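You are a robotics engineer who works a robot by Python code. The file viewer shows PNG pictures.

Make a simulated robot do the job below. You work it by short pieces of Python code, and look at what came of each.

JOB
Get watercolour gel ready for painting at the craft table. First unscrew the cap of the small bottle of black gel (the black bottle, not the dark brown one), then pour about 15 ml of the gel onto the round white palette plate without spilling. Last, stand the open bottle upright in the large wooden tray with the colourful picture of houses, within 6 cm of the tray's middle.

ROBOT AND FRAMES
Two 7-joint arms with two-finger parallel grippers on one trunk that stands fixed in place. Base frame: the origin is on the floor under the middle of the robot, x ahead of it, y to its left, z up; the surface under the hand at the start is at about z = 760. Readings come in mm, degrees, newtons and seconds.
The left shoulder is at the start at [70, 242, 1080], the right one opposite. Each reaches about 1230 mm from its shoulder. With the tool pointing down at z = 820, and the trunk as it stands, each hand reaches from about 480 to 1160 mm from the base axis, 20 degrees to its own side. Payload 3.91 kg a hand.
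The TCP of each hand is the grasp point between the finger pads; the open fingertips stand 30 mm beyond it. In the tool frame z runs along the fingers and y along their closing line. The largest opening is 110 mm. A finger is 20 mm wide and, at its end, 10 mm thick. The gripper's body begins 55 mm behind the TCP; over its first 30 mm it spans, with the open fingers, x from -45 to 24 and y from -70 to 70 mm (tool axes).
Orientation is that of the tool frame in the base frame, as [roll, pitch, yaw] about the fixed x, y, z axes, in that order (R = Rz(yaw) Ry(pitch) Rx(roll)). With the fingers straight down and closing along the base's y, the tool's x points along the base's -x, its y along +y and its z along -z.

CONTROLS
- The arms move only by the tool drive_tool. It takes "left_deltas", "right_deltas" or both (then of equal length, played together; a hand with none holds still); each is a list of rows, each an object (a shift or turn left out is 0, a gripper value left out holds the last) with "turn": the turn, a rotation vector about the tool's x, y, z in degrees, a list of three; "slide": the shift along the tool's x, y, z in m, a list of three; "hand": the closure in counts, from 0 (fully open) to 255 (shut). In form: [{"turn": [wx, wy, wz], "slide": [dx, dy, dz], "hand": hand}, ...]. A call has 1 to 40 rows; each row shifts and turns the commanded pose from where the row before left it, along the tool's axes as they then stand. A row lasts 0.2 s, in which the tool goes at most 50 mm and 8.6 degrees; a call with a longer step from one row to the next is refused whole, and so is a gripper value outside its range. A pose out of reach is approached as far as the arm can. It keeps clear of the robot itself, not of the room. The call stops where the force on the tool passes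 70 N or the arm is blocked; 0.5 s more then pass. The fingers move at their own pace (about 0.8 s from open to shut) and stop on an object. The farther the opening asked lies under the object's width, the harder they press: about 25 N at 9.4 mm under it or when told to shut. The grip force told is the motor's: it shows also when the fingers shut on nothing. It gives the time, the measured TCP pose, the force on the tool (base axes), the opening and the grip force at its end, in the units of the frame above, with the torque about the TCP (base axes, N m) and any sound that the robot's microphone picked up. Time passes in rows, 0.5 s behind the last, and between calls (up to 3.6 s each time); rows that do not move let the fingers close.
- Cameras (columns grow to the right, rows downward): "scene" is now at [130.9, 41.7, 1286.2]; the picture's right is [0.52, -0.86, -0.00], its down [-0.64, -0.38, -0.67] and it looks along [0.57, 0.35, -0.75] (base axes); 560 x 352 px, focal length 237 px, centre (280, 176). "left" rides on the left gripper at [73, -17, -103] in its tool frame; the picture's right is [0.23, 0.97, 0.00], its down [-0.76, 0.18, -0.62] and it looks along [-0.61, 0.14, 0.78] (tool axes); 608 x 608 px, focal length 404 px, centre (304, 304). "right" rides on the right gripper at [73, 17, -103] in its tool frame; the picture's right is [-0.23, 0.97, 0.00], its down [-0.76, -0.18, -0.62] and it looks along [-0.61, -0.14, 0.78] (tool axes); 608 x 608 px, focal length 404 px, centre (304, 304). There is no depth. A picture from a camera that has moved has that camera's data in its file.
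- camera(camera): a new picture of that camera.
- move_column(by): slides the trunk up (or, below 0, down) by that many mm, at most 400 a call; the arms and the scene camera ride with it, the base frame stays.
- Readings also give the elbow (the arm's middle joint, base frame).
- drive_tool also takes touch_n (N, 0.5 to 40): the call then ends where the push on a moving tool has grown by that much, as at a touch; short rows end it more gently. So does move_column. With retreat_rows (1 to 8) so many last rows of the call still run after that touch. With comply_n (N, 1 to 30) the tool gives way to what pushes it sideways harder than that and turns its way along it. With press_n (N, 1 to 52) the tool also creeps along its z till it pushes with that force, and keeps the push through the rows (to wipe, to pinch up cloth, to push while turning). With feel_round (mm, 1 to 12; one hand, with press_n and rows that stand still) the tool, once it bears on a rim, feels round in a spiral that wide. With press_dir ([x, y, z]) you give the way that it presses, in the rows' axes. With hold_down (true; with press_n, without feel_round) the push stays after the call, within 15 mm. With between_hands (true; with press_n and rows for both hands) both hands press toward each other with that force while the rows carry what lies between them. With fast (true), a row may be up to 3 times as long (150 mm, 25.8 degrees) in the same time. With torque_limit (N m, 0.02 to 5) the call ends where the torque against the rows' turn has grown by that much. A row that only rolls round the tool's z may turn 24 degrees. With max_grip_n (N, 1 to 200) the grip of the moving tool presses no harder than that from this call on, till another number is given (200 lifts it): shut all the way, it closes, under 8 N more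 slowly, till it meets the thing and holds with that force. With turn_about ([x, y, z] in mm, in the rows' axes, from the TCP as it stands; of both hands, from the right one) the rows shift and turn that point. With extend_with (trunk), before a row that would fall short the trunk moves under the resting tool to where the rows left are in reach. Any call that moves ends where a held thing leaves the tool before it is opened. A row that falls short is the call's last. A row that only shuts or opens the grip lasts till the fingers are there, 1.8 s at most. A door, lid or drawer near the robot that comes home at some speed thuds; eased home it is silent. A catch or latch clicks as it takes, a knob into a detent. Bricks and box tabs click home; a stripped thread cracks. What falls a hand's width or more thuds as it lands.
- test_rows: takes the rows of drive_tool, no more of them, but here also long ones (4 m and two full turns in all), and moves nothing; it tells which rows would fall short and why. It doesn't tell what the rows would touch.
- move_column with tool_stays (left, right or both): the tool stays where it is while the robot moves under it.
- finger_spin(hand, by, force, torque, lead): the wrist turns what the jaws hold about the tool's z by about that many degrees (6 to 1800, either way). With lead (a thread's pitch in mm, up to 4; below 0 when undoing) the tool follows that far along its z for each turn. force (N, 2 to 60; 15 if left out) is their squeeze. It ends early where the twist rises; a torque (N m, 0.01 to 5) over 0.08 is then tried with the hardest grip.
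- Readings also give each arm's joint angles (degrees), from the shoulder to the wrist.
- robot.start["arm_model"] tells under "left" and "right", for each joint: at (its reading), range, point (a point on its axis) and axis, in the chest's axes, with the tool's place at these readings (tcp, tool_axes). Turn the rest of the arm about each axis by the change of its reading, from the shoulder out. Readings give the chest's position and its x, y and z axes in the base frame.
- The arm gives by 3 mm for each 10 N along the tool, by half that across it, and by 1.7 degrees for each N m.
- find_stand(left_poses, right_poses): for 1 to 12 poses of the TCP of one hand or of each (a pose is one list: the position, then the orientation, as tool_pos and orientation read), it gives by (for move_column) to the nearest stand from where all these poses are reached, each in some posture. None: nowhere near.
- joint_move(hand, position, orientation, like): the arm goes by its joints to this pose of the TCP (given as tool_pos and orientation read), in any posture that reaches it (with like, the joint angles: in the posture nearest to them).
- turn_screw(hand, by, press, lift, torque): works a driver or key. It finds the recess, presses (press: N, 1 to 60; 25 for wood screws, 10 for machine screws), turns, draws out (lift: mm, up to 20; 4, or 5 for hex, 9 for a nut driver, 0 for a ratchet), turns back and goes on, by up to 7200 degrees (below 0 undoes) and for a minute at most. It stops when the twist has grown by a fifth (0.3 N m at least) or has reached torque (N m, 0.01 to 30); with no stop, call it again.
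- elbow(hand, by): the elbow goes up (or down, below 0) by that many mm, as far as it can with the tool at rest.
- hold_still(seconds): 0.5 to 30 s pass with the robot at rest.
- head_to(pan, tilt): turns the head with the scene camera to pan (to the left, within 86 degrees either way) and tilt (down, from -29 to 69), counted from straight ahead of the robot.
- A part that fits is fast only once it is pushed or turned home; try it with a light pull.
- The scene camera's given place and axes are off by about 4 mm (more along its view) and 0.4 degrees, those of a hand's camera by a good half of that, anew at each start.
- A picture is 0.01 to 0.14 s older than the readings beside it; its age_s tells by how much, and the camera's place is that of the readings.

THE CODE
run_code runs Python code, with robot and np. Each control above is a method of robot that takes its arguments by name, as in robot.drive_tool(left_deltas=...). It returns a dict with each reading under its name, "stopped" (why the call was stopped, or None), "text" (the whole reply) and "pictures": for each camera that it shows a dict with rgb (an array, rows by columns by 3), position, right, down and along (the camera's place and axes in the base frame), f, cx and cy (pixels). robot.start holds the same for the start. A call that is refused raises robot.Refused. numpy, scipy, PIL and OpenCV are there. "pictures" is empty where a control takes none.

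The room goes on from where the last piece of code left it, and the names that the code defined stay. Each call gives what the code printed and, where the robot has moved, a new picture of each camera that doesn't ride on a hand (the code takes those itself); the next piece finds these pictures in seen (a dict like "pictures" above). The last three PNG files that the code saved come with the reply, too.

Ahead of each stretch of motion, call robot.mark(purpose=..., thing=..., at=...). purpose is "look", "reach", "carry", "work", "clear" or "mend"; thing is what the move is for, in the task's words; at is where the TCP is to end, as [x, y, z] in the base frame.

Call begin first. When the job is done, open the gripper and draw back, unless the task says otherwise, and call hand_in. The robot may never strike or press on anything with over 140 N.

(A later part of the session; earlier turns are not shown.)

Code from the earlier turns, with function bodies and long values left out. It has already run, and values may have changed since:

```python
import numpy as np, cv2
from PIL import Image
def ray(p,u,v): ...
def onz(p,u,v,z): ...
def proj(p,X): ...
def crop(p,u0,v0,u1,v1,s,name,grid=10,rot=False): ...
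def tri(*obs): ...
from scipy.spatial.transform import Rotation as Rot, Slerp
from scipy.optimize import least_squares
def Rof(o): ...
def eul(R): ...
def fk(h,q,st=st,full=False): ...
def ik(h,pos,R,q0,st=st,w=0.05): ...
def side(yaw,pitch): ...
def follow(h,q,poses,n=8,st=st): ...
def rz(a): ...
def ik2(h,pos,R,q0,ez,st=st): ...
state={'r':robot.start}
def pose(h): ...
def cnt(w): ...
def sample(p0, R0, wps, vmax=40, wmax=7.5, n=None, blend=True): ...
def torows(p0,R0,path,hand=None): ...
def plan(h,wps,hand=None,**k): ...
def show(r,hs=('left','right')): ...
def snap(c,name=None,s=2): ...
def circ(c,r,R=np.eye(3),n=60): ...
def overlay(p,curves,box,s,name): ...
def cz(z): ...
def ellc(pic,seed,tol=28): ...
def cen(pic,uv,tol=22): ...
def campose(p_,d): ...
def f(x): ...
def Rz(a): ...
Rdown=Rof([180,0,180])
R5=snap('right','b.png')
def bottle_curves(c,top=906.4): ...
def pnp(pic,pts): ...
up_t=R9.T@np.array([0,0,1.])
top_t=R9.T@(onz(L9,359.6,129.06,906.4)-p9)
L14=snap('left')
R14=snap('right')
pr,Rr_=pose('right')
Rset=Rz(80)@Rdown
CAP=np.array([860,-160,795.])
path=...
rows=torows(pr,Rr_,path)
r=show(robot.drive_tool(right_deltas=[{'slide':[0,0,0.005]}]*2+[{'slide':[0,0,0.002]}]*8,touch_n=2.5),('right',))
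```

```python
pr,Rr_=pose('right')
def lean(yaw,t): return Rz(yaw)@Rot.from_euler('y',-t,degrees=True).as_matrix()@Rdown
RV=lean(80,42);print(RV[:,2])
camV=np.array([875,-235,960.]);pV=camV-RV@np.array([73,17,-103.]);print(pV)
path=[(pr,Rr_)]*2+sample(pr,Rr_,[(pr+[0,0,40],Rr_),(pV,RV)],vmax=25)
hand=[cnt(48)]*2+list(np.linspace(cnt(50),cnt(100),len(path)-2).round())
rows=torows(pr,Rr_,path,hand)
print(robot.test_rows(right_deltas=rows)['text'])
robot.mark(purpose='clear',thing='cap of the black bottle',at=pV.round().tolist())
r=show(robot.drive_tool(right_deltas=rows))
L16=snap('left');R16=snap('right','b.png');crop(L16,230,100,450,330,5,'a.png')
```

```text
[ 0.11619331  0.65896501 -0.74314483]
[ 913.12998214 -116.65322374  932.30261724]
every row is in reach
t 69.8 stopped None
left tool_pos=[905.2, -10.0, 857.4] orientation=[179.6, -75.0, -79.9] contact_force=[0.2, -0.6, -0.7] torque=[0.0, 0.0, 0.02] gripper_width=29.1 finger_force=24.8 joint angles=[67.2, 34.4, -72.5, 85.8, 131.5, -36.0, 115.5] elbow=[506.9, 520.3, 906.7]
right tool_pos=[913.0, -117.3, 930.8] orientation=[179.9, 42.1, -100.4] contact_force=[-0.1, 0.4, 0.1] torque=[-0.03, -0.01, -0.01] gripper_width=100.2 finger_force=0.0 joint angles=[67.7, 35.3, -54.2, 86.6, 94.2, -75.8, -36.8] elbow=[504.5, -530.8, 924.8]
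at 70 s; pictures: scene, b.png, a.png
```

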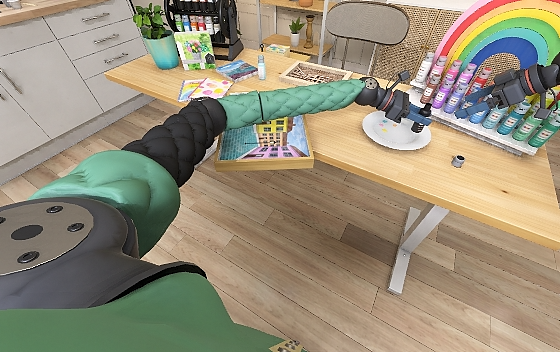

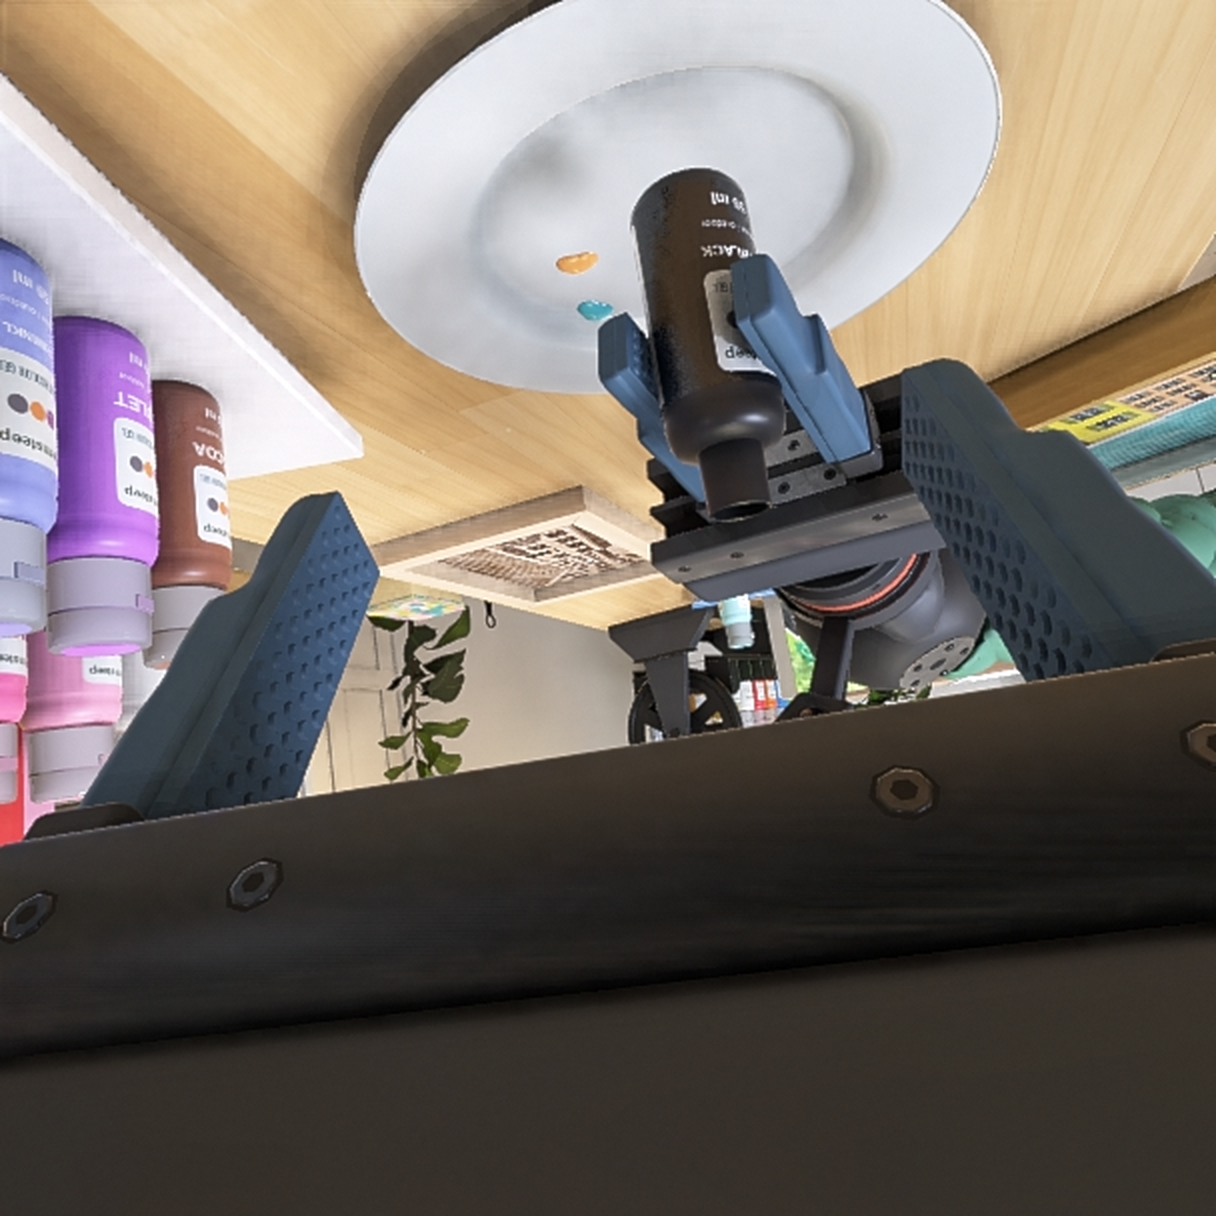

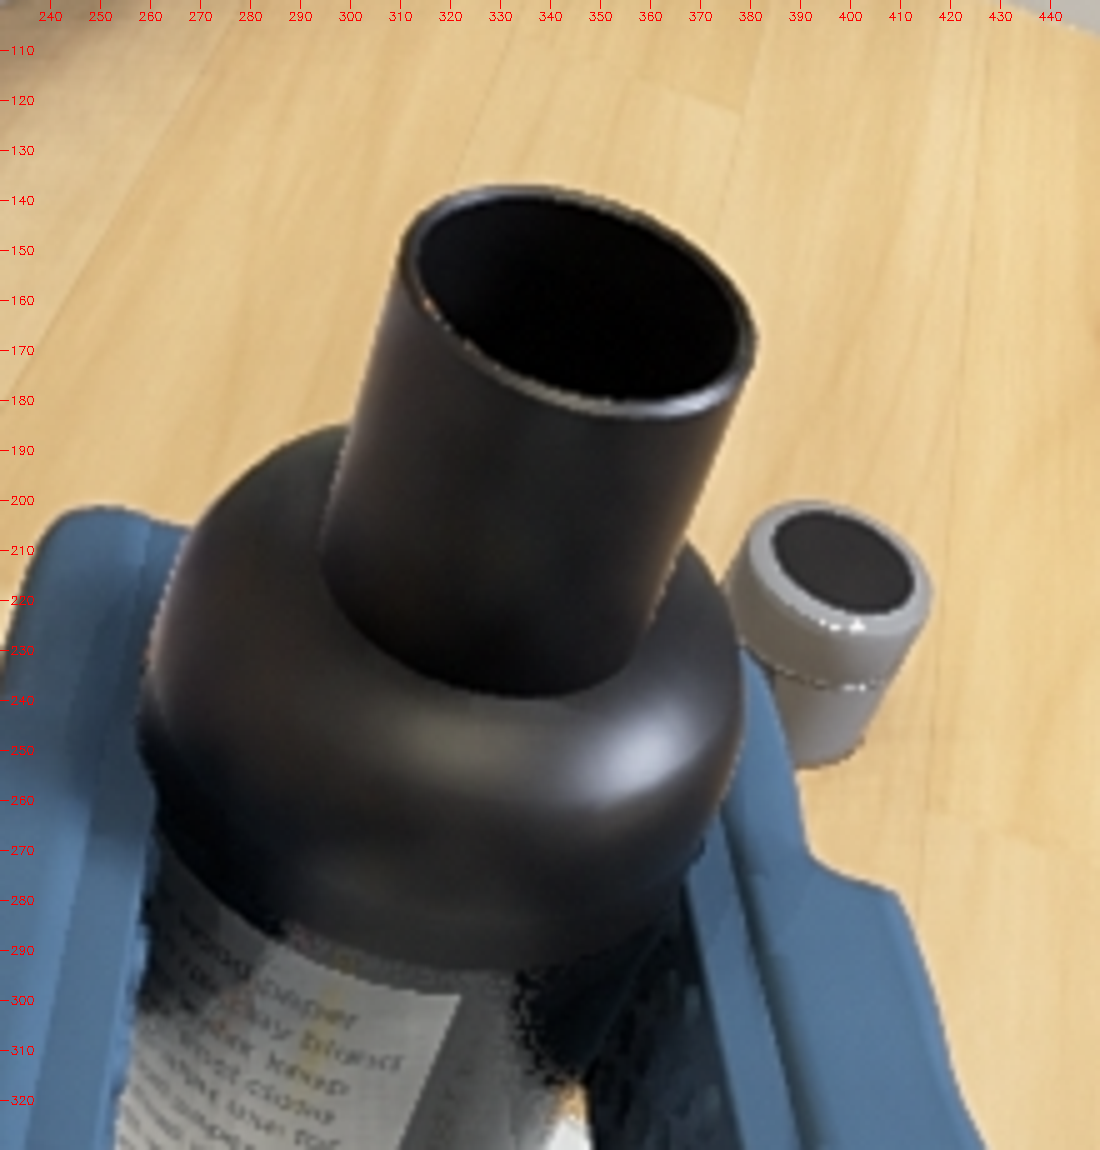

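```python
W0=[]
for i in range(2):
    r=robot.hold_still(seconds=15);W0.append(r['left_mean force']);print(r['time'],r['left_mean force'],r['right_mean force'])
state['r']=r
pl,Rl=pose('left')
L16=snap('left');R16=snap('right')
top=pl+Rl@top_t;up=Rl@up_t
prof=[(95,9.0),(95,8.1),(77.5,9.0),(71,16.6),(3,16.6)]
cv=[circ(top+up*(h_-102),r_) for h_,r_ in prof]
overlay(L16,cv,(230,100,450,330),5,'a.png')
overlay(R16,cv,(280,60,440,280),6,'b.png')
rim=[(178,120),(186,80),(215,40),(262,2),(470,2),(493,22),(501,55),(487,105),(440,158),(190,155),(230,186),(290,196)]
for z in (780,785,790):
    Q=np.array([onz(R16,*uv,z)[:2] for uv in rim]);s=least_squares(lambda x:np.linalg.norm(Q-x[:2],axis=1)-x[2],[900,40,110]);print(z,s.x.round(1),s.fun.round(1))
print('cyan',tri((R16,297.5,155),(R5,529,275)))
```

```text
84.8 [0.0, -0.02, -0.71] [0.01, 0.01, -0.07]
99.8 [0.01, -0.05, -0.65] [-0.02, 0.06, -0.05]
780 [919.9  42.5 115. ] [-0.3  0.9  1.6  3.5 -2.3 -1.5 -2.7 -1.7  7.9 -0.9 -0.6 -3.8]
785 [918.6  34.8 111.7] [-0.3  0.9  1.5  3.4 -2.3 -1.4 -2.7 -1.7  7.7 -0.9 -0.6 -3.7]
790 [917.3  27.  108.5] [-0.3  0.8  1.5  3.3 -2.2 -1.4 -2.6 -1.6  7.5 -0.9 -0.5 -3.5]
cyan (array([971.1, 103.6, 753.4]), [0.9, 0.9])
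at 100 s; pictures: scene, a.png, b.png
```

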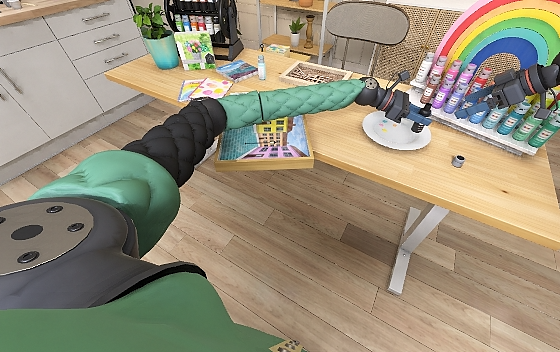

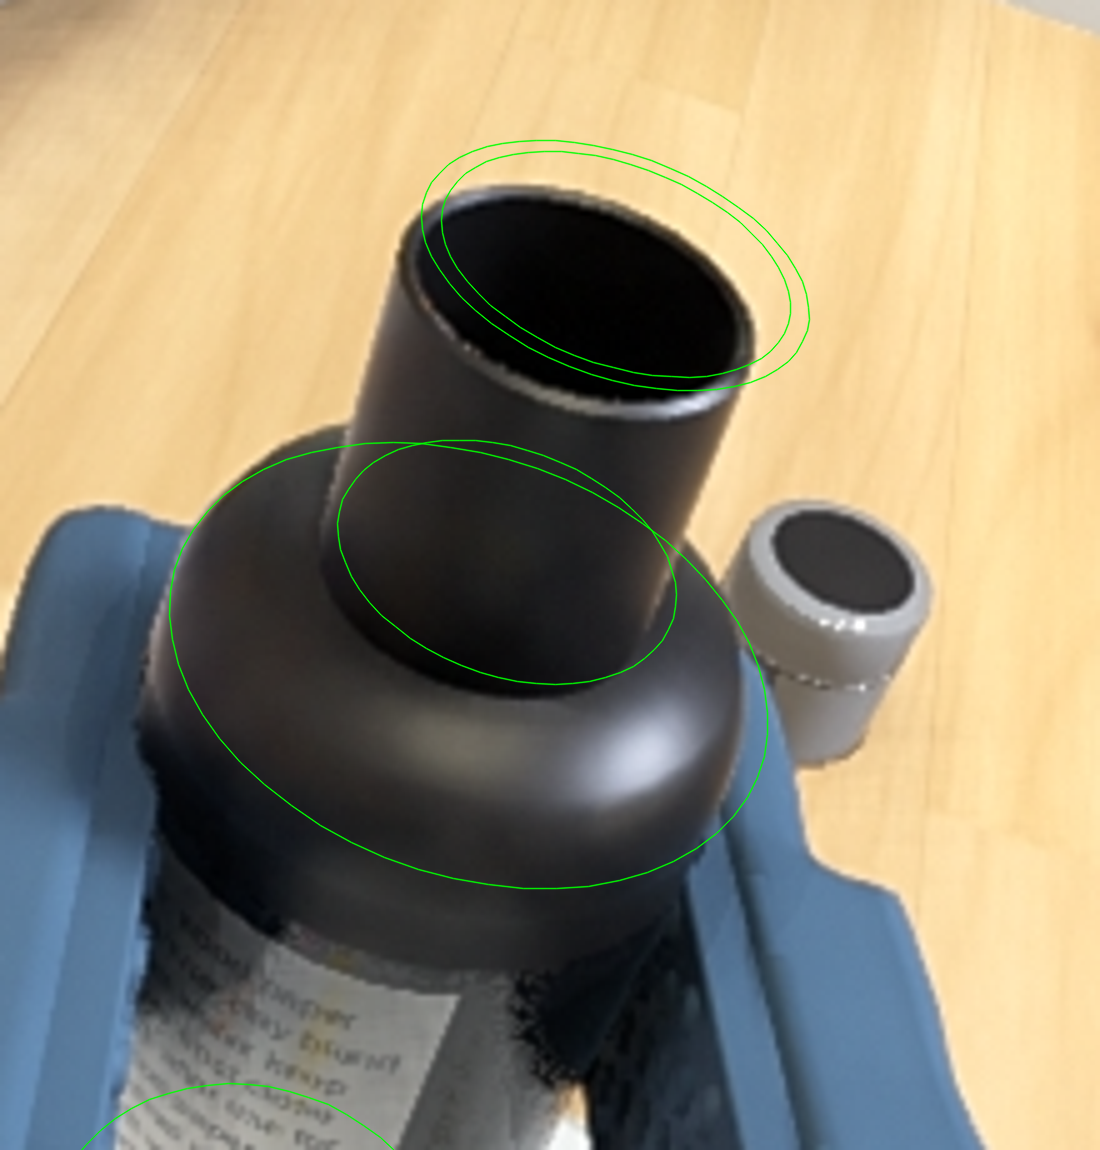

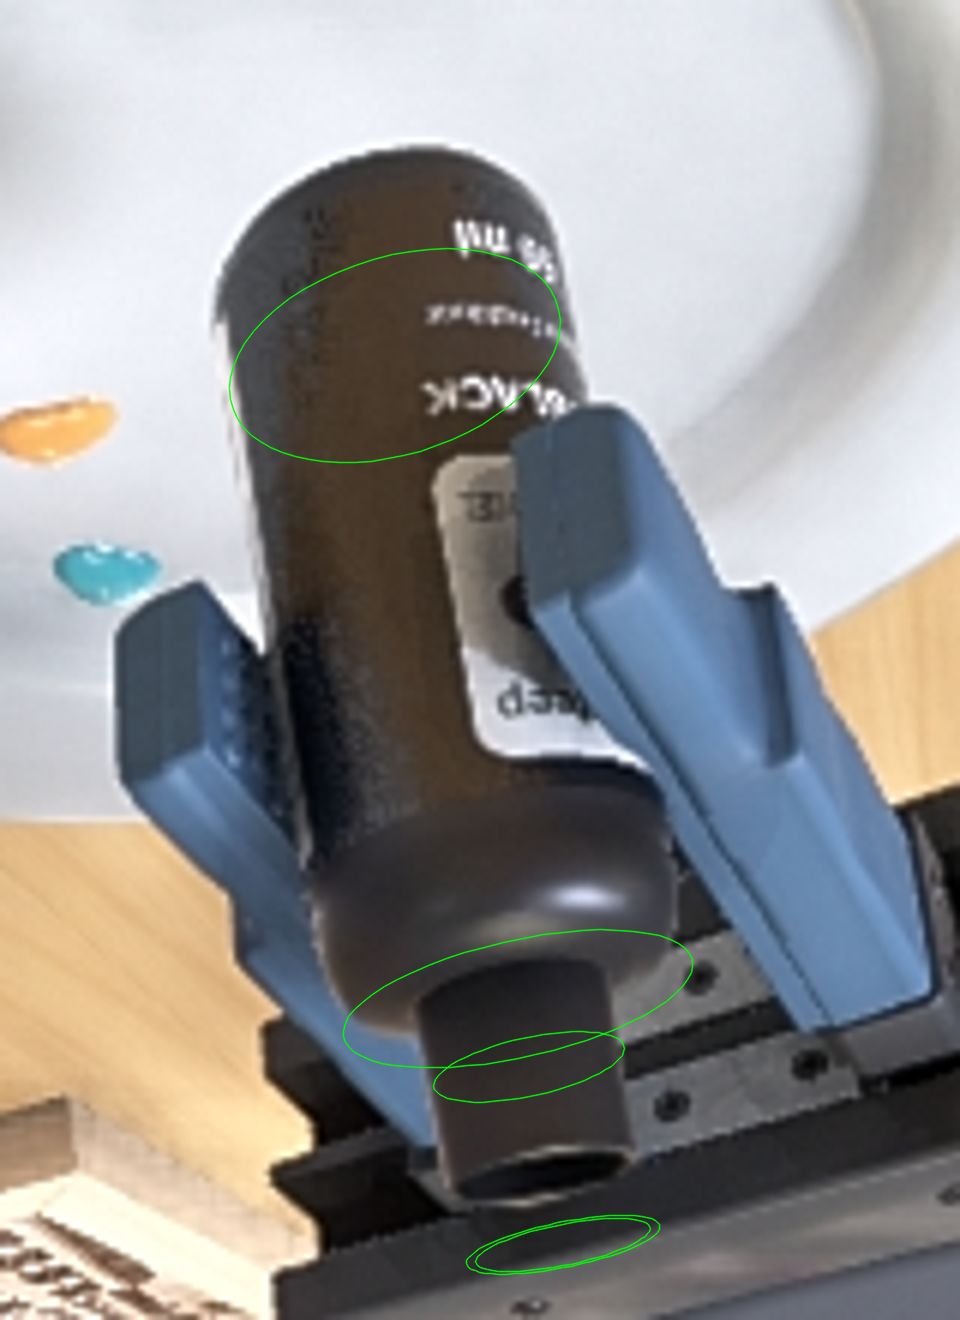

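```python
def model(Rin=15.8,rn=7.5,Hs=76.0,Hl=93.5,h0=1.5):
    g=0.4;xs=np.arange(-17+g/2,17,g);hs=np.arange(h0+g/2,Hl,g)
    rad=np.where(hs<Hs-8,Rin,np.where(hs<Hs,rn+(Rin-rn)*np.sqrt(np.clip(1-((hs-(Hs-8))/8)**2,0,1)),rn))
    Xg,Hg=np.meshgrid(xs,hs);Wd=2*np.sqrt(np.clip(rad[:,None]**2-Xg**2,0,None))*g*g/1000
    def V(th,head=0):
        t=np.radians(th);z=(Hg-Hl)*np.cos(t)-(Xg-rn)*np.sin(t)
        return float((Wd*np.clip((head-z)/g+.5,0,1)).sum())
    return V
V=model()
print([(th,round(V(th),1)) for th in (0,30,40,50,55,60,65,68,70,72,74,76,78,80,82,84,86,88,90)])
pl,Rl=pose('left');RU=Rl.copy()
mouth_t=top_t-up_t*8.5
m=np.array([np.cos(np.radians(-140)),np.sin(np.radians(-140)),0]);ax=np.cross([0,0,1],m)
u0=RU@up_t;Rfix=Rot.align_vectors([[0,0,1]],[u0])[0].as_matrix();R00=Rfix@RU
lip_t=mouth_t+R00.T@m*8.4
def pourR(th): return Rot.from_rotvec(ax*np.radians(th)).as_matrix()@R00
LIP=np.array([916,33,826.])
def pourP(th,dz=None):
    if dz is None: dz=np.interp(th,[0,30,55,70,180],[75,48,18,0,0])
    return LIP+[0,0,dz]-pourR(th)@lip_t
pts={'body':[(x,y,z) for x in(-45,24) for y in(-70,70) for z in(-55,-105)],'fing':[(x,y,z) for x in(-10,10) for y,z in((-27,30),(27,30),(-36,5),(36,5))],'base':[top_t-up_t*102+R00.T@m*16.8]}
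q=state['r']['left_joint angles']
for th in (0,15,30,45,55,65,75,85,95,110):
    p_,R_=pourP(th),pourR(th);q,e_=ik('left',p_,R_,q,state['r'])
    print(th,p_.round(),{k:round(min((p_+R_@np.array(v))[2] for v in vs)) for k,vs in pts.items()},q.round(),fk('left',q,state['r'],True)[2][3].round())
```

```text
[(0, 60.3), (30, 59.5), (40, 59.2), (50, 58.3), (55, 57.3), (60, 55.7), (65, 53.4), (68, 51.5), (70, 49.9), (72, 47.9), (74, 45.3), (76, 42.1), (78, 38.1), (80, 33.8), (82, 29.3), (84, 24.8), (86, 20.3), (88, 16.0), (90, 11.9)]
0 [922.  40. 856.] {'body': 826, 'fing': 838, 'base': 808} [ 66.  36. -70.  81. 134. -42. 111.] [496. 529. 900.]
15 [931.  47. 846.] {'body': 811, 'fing': 820, 'base': 795} [ 69.  37. -74.  82. 125. -39. 108.] [501. 536. 923.]
30 [938.  54. 839.] {'body': 800, 'fing': 806, 'base': 789} [ 72.  37. -79.  84. 114. -35. 106.] [504. 542. 948.]
45 [944.  59. 830.] {'body': 790, 'fing': 792, 'base': 784} [ 76.  38. -84.  87. 101. -30. 108.] [508. 547. 971.]
55 [947.  62. 825.] {'body': 786, 'fing': 785, 'base': 783} [ 78.  38. -88.  88.  89. -28. 113.] [510. 549. 985.]
65 [949.  63. 821.] {'body': 784, 'fing': 781, 'base': 785} [ 78.  38. -89.  90.  73. -28. 119.] [509. 549. 985.]
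75 [950.  64. 823.] {'body': 789, 'fing': 783, 'base': 794} [ 77.  38. -87.  92.  58. -30. 124.] [508. 549. 977.]
85 [950.  64. 831.] {'body': 798, 'fing': 792, 'base': 809} [ 76.  38. -86.  94.  45. -33. 126.] [506. 549. 969.]
95 [949.  63. 839.] {'body': 799, 'fing': 800, 'base': 826} [ 74.  38. -84.  96.  34. -36. 127.] [504. 548. 960.]
110 [945.  60. 850.] {'body': 803, 'fing': 813, 'base': 850} [ 73.  38. -83.  98.  18. -40. 127.] [503. 545. 949.]
at 100 s; pictures: none, as the robot has not moved
```

```python
LIP=np.array([916,33,843.])
def pourP(th):
    dz=np.interp(th,[0,30,55,70,180],[58,36,12,0,0])
    return LIP+[0,0,dz]-pourR(th)@lip_t
def tilt_now():
    return float(np.degrees(np.arccos((pose('left')[1]@up_t)[2])))
pl,Rl=pose('left')
ths=[2,6,12,18,24,30,36,41,45,48,50]
off=pl-pourP(0);w=np.array([.93,.8,.62,.44,.28,.15,.06,.02,0,0,0])
path=[(pourP(t)+off*k,pourR(t)) for t,k in zip(ths,w)]
rows=torows(pl,Rl,path)
print(robot.test_rows(left_deltas=rows)['text'])
robot.mark(purpose='work',thing='pour the black gel onto the white palette plate',at=pourP(76).round().tolist())
r=show(robot.drive_tool(left_deltas=rows),('left',));TH=50
print(tilt_now())
def views(tag=''):
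    global Lp,Rp,Sp
    Lp=snap('left','a.png',1);Rp=snap('right');Sp=snap('scene')
    a=np.array(Image.fromarray(Rp['rgb'][0:300,170:510]).rotate(180).resize((1360,1200),Image.BICUBIC));Image.fromarray(a).save('b.png')
    crop(Sp,350,70,450,160,8,'c.png')
views()
```

```text
every row is in reach
t 102.4 stopped None
left tool_pos=[947.4, 61.0, 837.6] orientation=[-129.3, -31.9, -124.7] contact_force=[-0.1, 0.7, -0.3] torque=[0.0, 0.01, -0.02] gripper_width=29.1 finger_force=24.6 joint angles=[80.1, 39.2, -88.9, 89.3, 95.7, -27.8, 112.3] elbow=[509.0, 556.1, 1000.2]
49.667867032756305
at 105 s; pictures: scene, a.png, b.png, c.png
```

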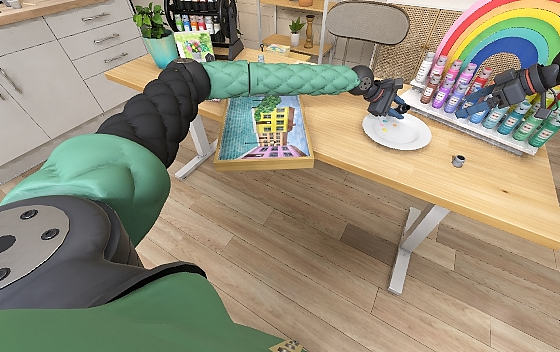

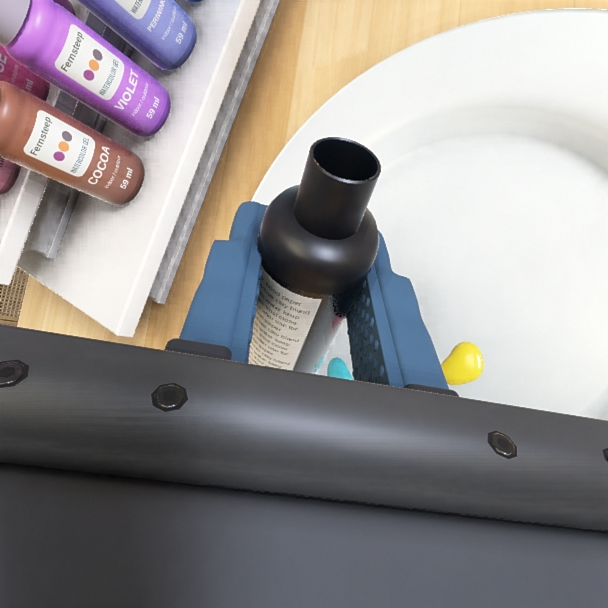

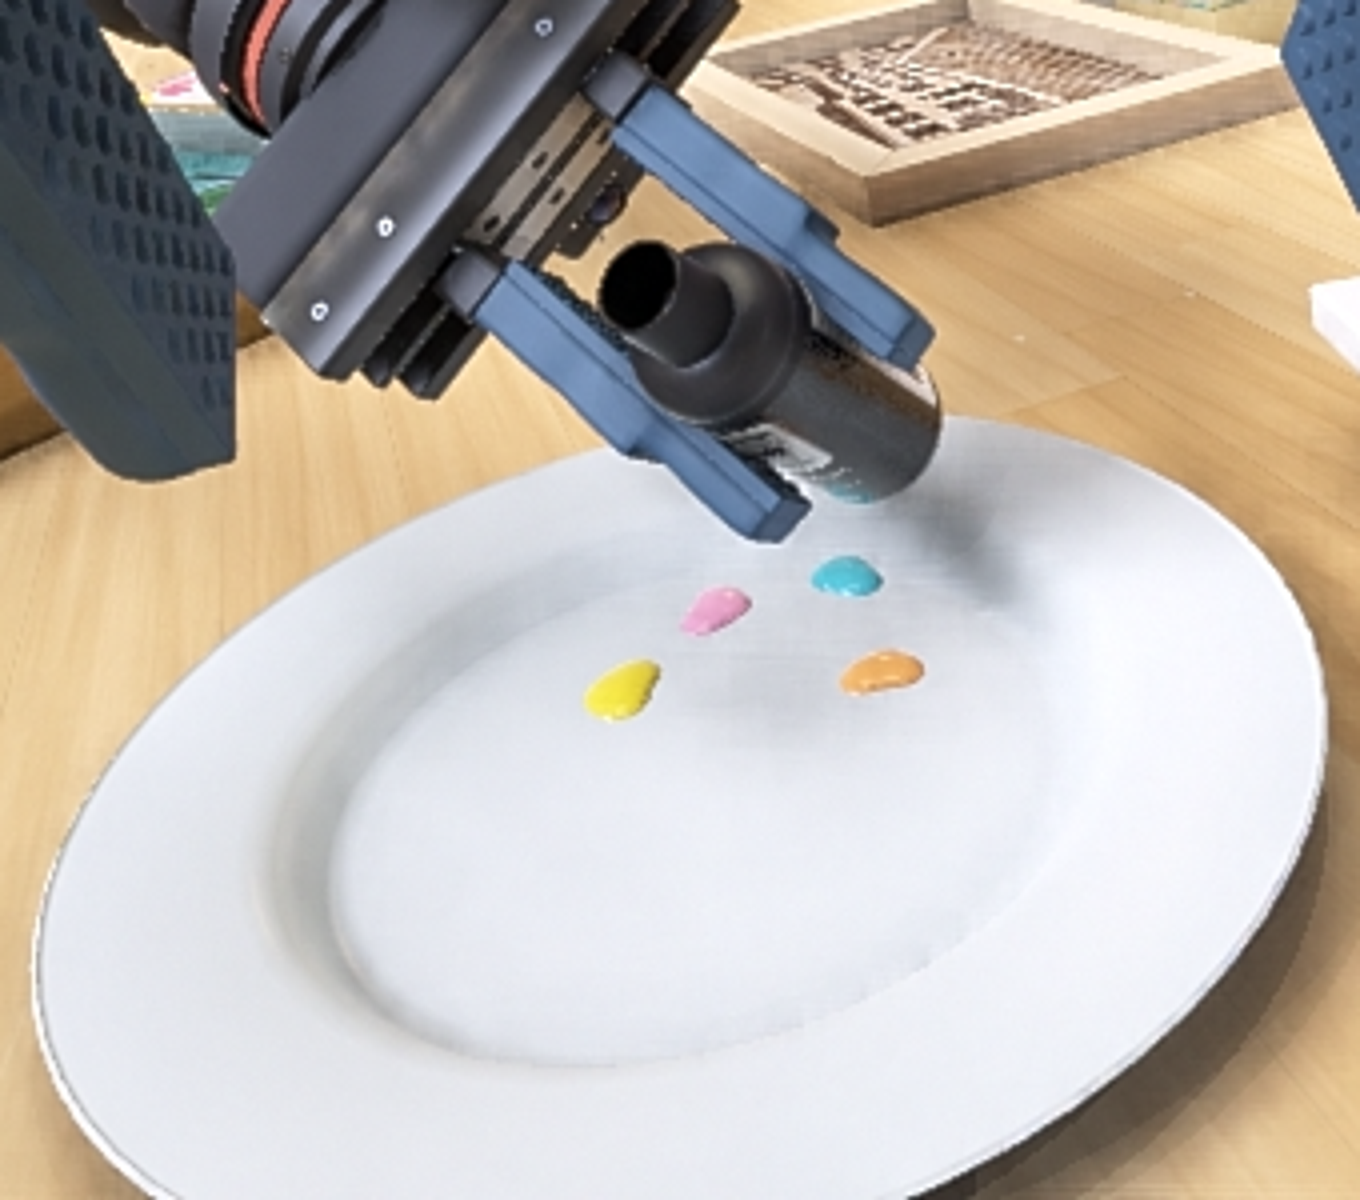

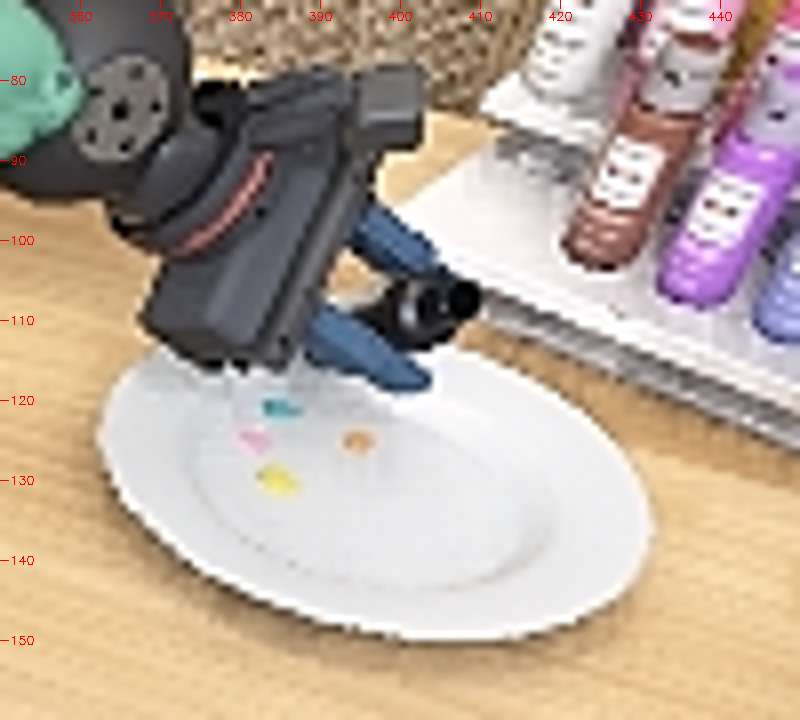

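```python
def tilt_to(th,step=2.0):
    global TH
    n=max(1,int(np.ceil(abs(th-TH)/step)))
    path=[(pourP(t),pourR(t)) for t in np.linspace(TH,th,n+1)[1:]]
    r=robot.drive_tool(left_deltas=torows(pourP(TH),pourR(TH),path));state['r']=r;TH=th
    if r['stopped']: print(r['stopped'])
    return r
Rref=Rp['rgb'].astype(int)
def dark(p):
    g=p['rgb'].astype(int).max(2);return int((g[30:135,245:430]<110).sum())
print(dark(Rp))
log=[]
for th in (56,61,65,68,71,74):
    r=tilt_to(th,2.5);p_=snap('right');d=dark(p_);log.append((r['time'],tilt_now(),p_))
    print(r['time'],th,round(tilt_now(),1),d)
    if d>8: break
views();print(dark(Rp))
```

```text
0
106.2 56 56.0 0
108.2 61 60.8 0
110.2 65 64.9 0
112.3 68 67.8 0
114.3 71 70.8 0
116.4 74 74.2 45
267
at 120 s; pictures: scene, a.png, b.png, c.png
```

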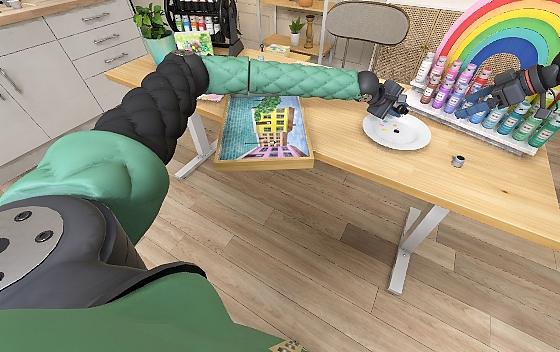

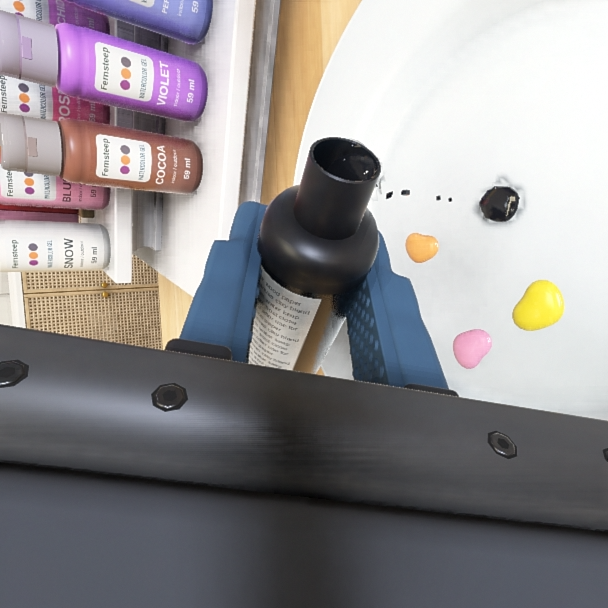

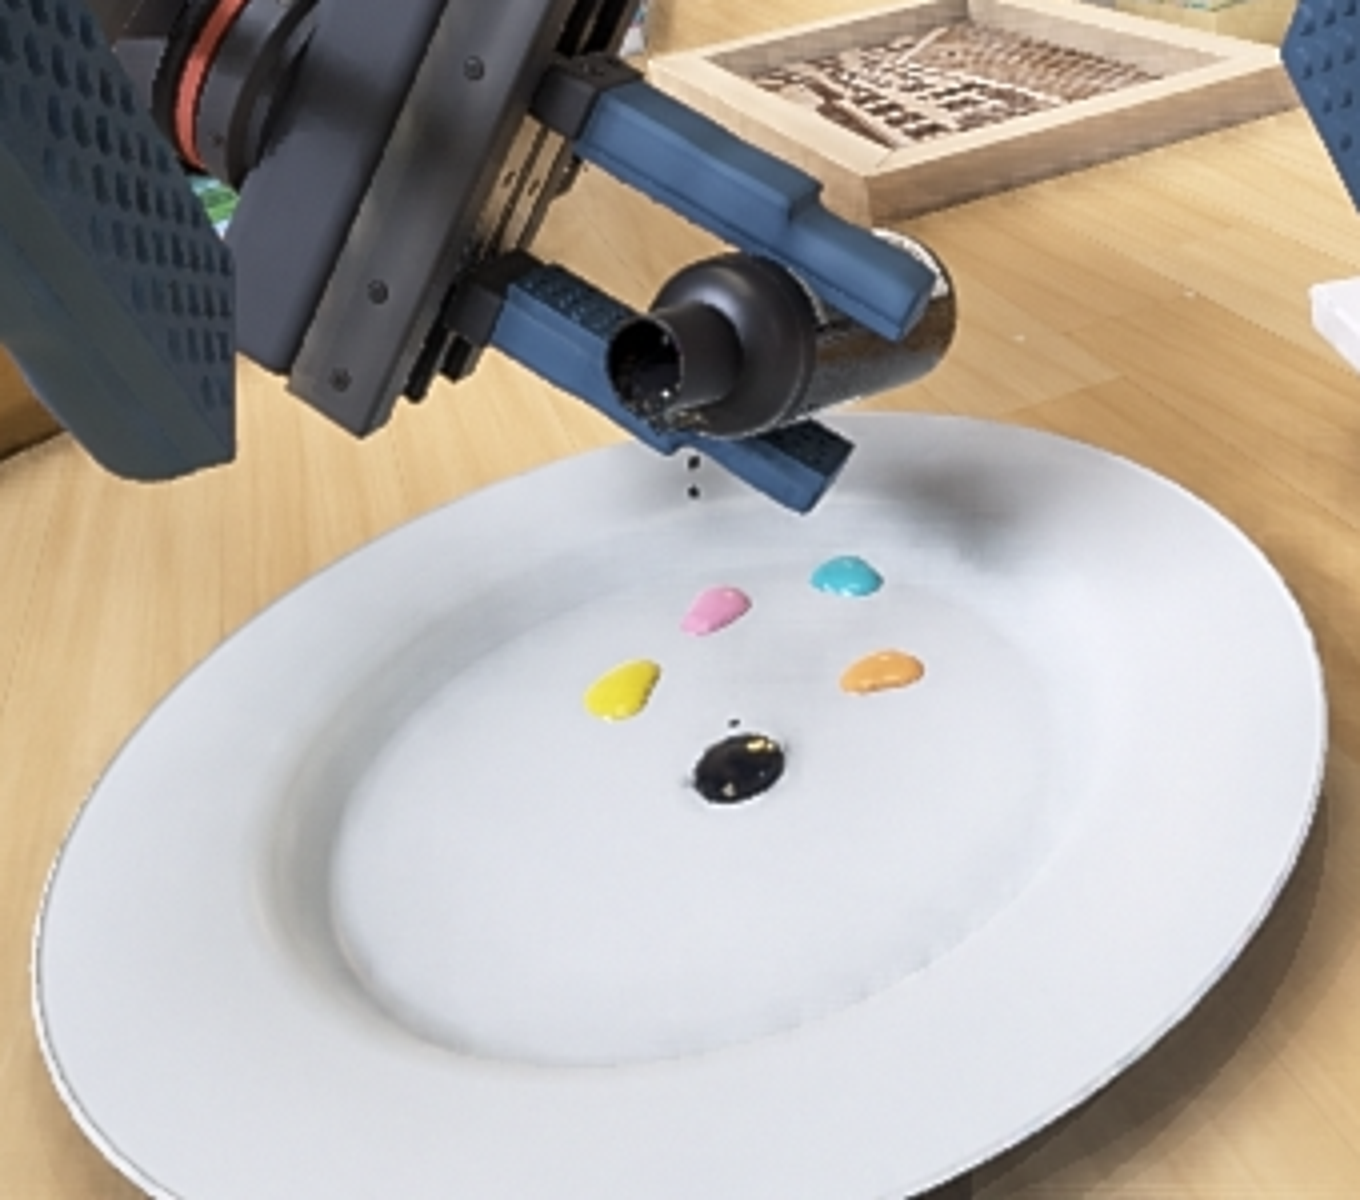

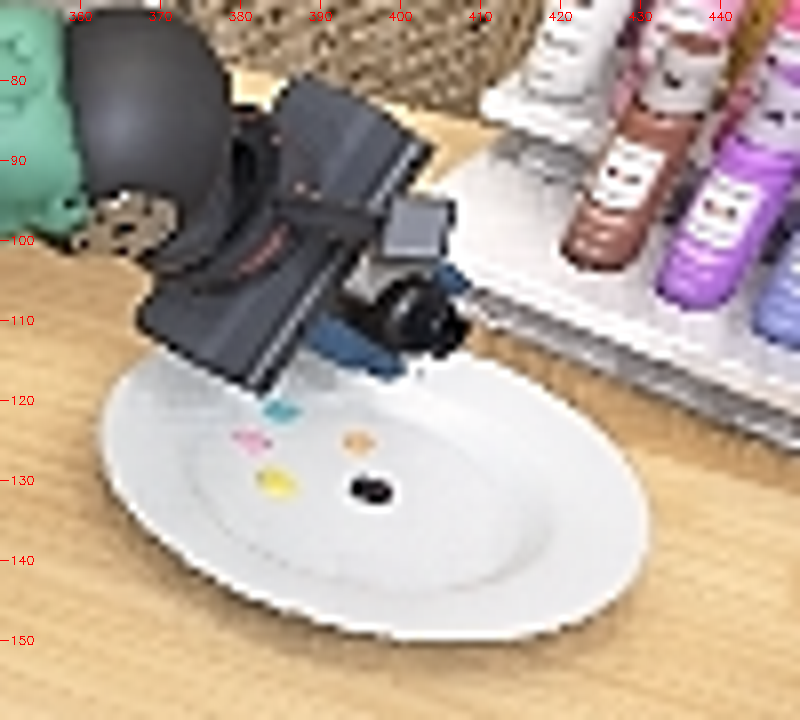

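```python
ZF=770.
def puddle(p,zf=ZF):
    g=np.arange(-80,80,0.5);Xg,Yg=np.meshgrid(920+g,43+g)
    D=np.stack([Xg,Yg,np.full_like(Xg,zf)],-1)-p['position']
    w_=D@p['along'];u=p['cx']+p['f']*(D@p['right'])/w_-.5;v=p['cy']+p['f']*(D@p['down'])/w_-.5
    top_=cv2.remap(p['rgb'],u.astype(np.float32),v.astype(np.float32),cv2.INTER_LINEAR,borderValue=(255,255,255))
    mk=(top_.max(2)<120).astype(np.uint8)
    mk=cv2.morphologyEx(mk,cv2.MORPH_OPEN,cv2.getStructuringElement(cv2.MORPH_ELLIPSE,(13,13)))
    cs,_=cv2.findContours(mk,cv2.RETR_EXTERNAL,cv2.CHAIN_APPROX_NONE)
    cs=[c for c in cs if np.linalg.norm(c[:,0].mean(0)-160)<70]
    if not cs: return 0,None,top_
    c=max(cs,key=cv2.contourArea);hull=cv2.convexHull(c);cc=hull[:,0].mean(0)*.5-80+[920,43]
    return cv2.contourArea(hull)*.25,cc.round(),top_
print(puddle(Rp)[:2])
robot.mark(purpose='work',thing='pour the black gel onto the white palette plate',at=pourP(80).round().tolist())
r=tilt_to(80,2.0);print(r['time'],tilt_now())
rec=[]
for i in range(8):
    rr=robot.camera(camera='right');p_=rr['pictures']['right'];A,cc,_=puddle(p_)
    rec.append((rr.get('time'),tilt_now(),A,p_));print(rr.get('time'),round(A),round(2*np.sqrt(A/np.pi),1),cc)
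views()
```

```text
(189.375, array([925.,  29.]))
121.7 79.97106135207886
None 588 27.4 [928.  34.]
None 772 31.3 [929.  34.]
None 914 34.1 [928.  33.]
None 1045 36.5 [926.  31.]
None 1167 38.5 [926.  33.]
None 1306 40.8 [928.  31.]
None 1370 41.8 [925.  32.]
None 1407 42.3 [927.  34.]
at 131 s; pictures: scene, a.png, b.png, c.png
```

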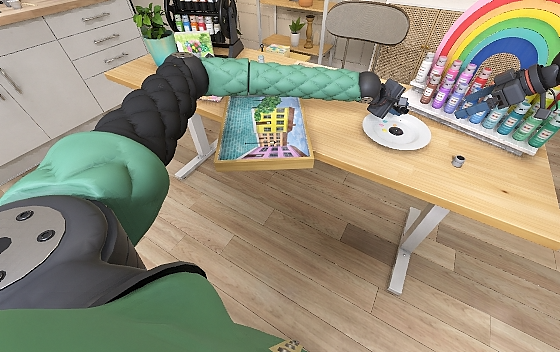

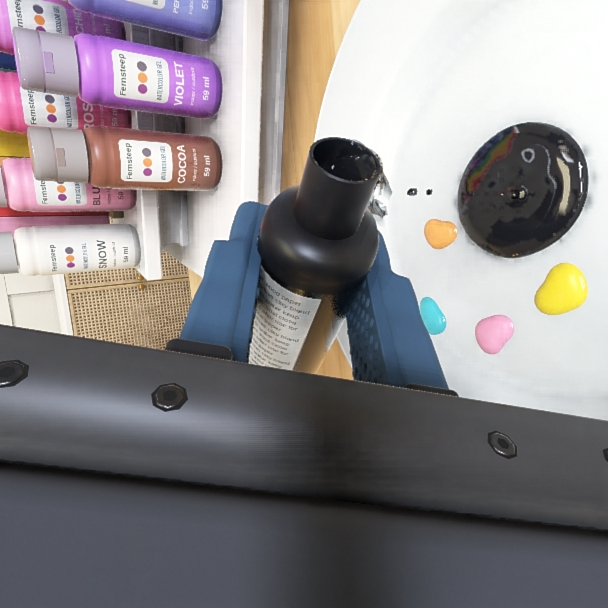

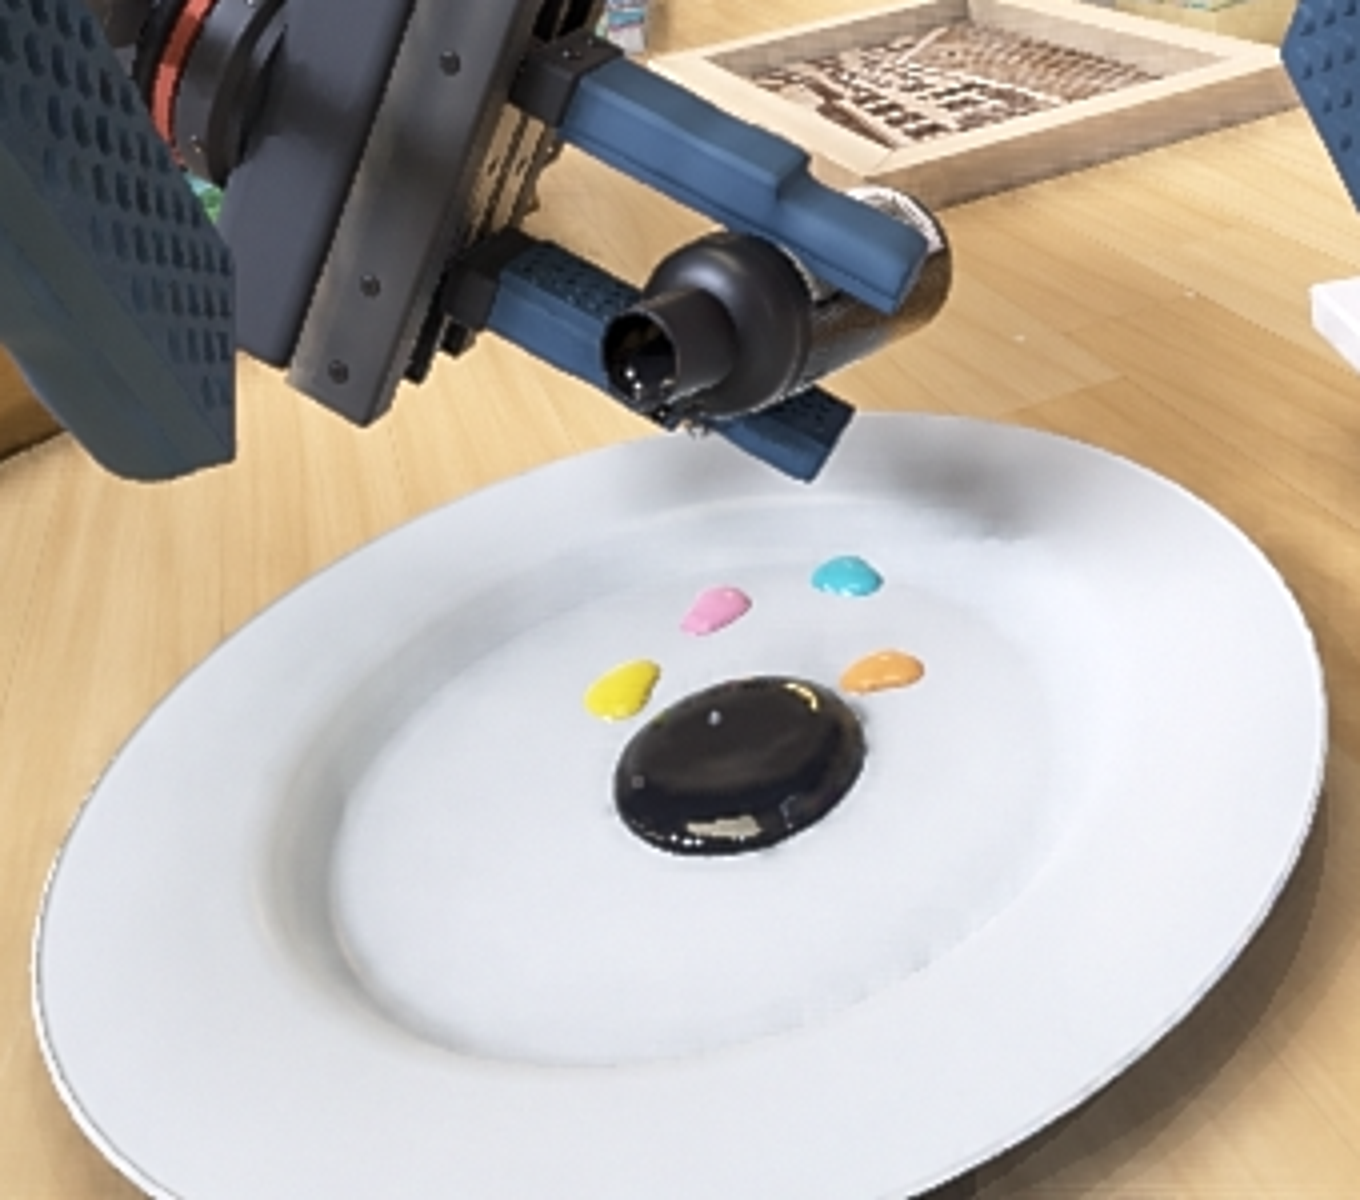

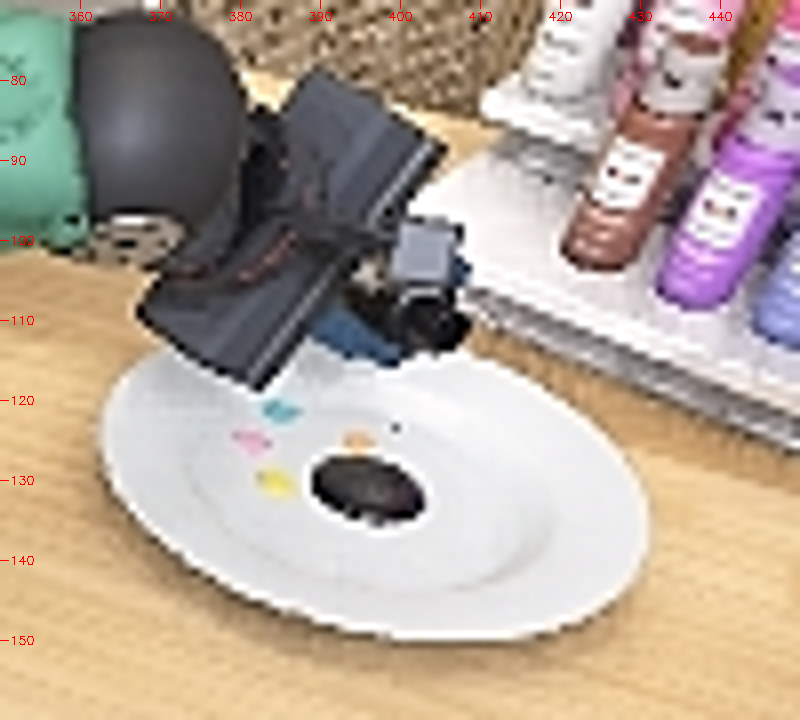

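```python
W1=[]
for i in range(3):
    r=robot.hold_still(seconds=15);state['r']=r;W1.append(r['left_mean force'])
    p_=snap('right');print(r['time'],r['left_mean force'],r['right_mean force'],puddle(p_)[:2])
views();print(puddle(Lp,775)[:2],tilt_now())
crop(Lp,430,90,608,290,6,'a.png');crop(Rp,270,60,380,160,10,'c.png')
```

```text
150.2 [0.06, -0.02, -0.54] [-0.01, 0.08, -0.04] (2198.75, array([926.,  34.]))
166.4 [-0.04, 0.06, -0.61] [0.02, 0.07, 0.03] (2392.0, array([924.,  33.]))
181.4 [0.01, 0.05, -0.6] [-0.05, 0.0, 0.02] (2366.375, array([927.,  33.]))
(2119.625, array([923.,  40.])) 79.75366138503153
at 181 s; pictures: scene, b.png, a.png, c.png
```

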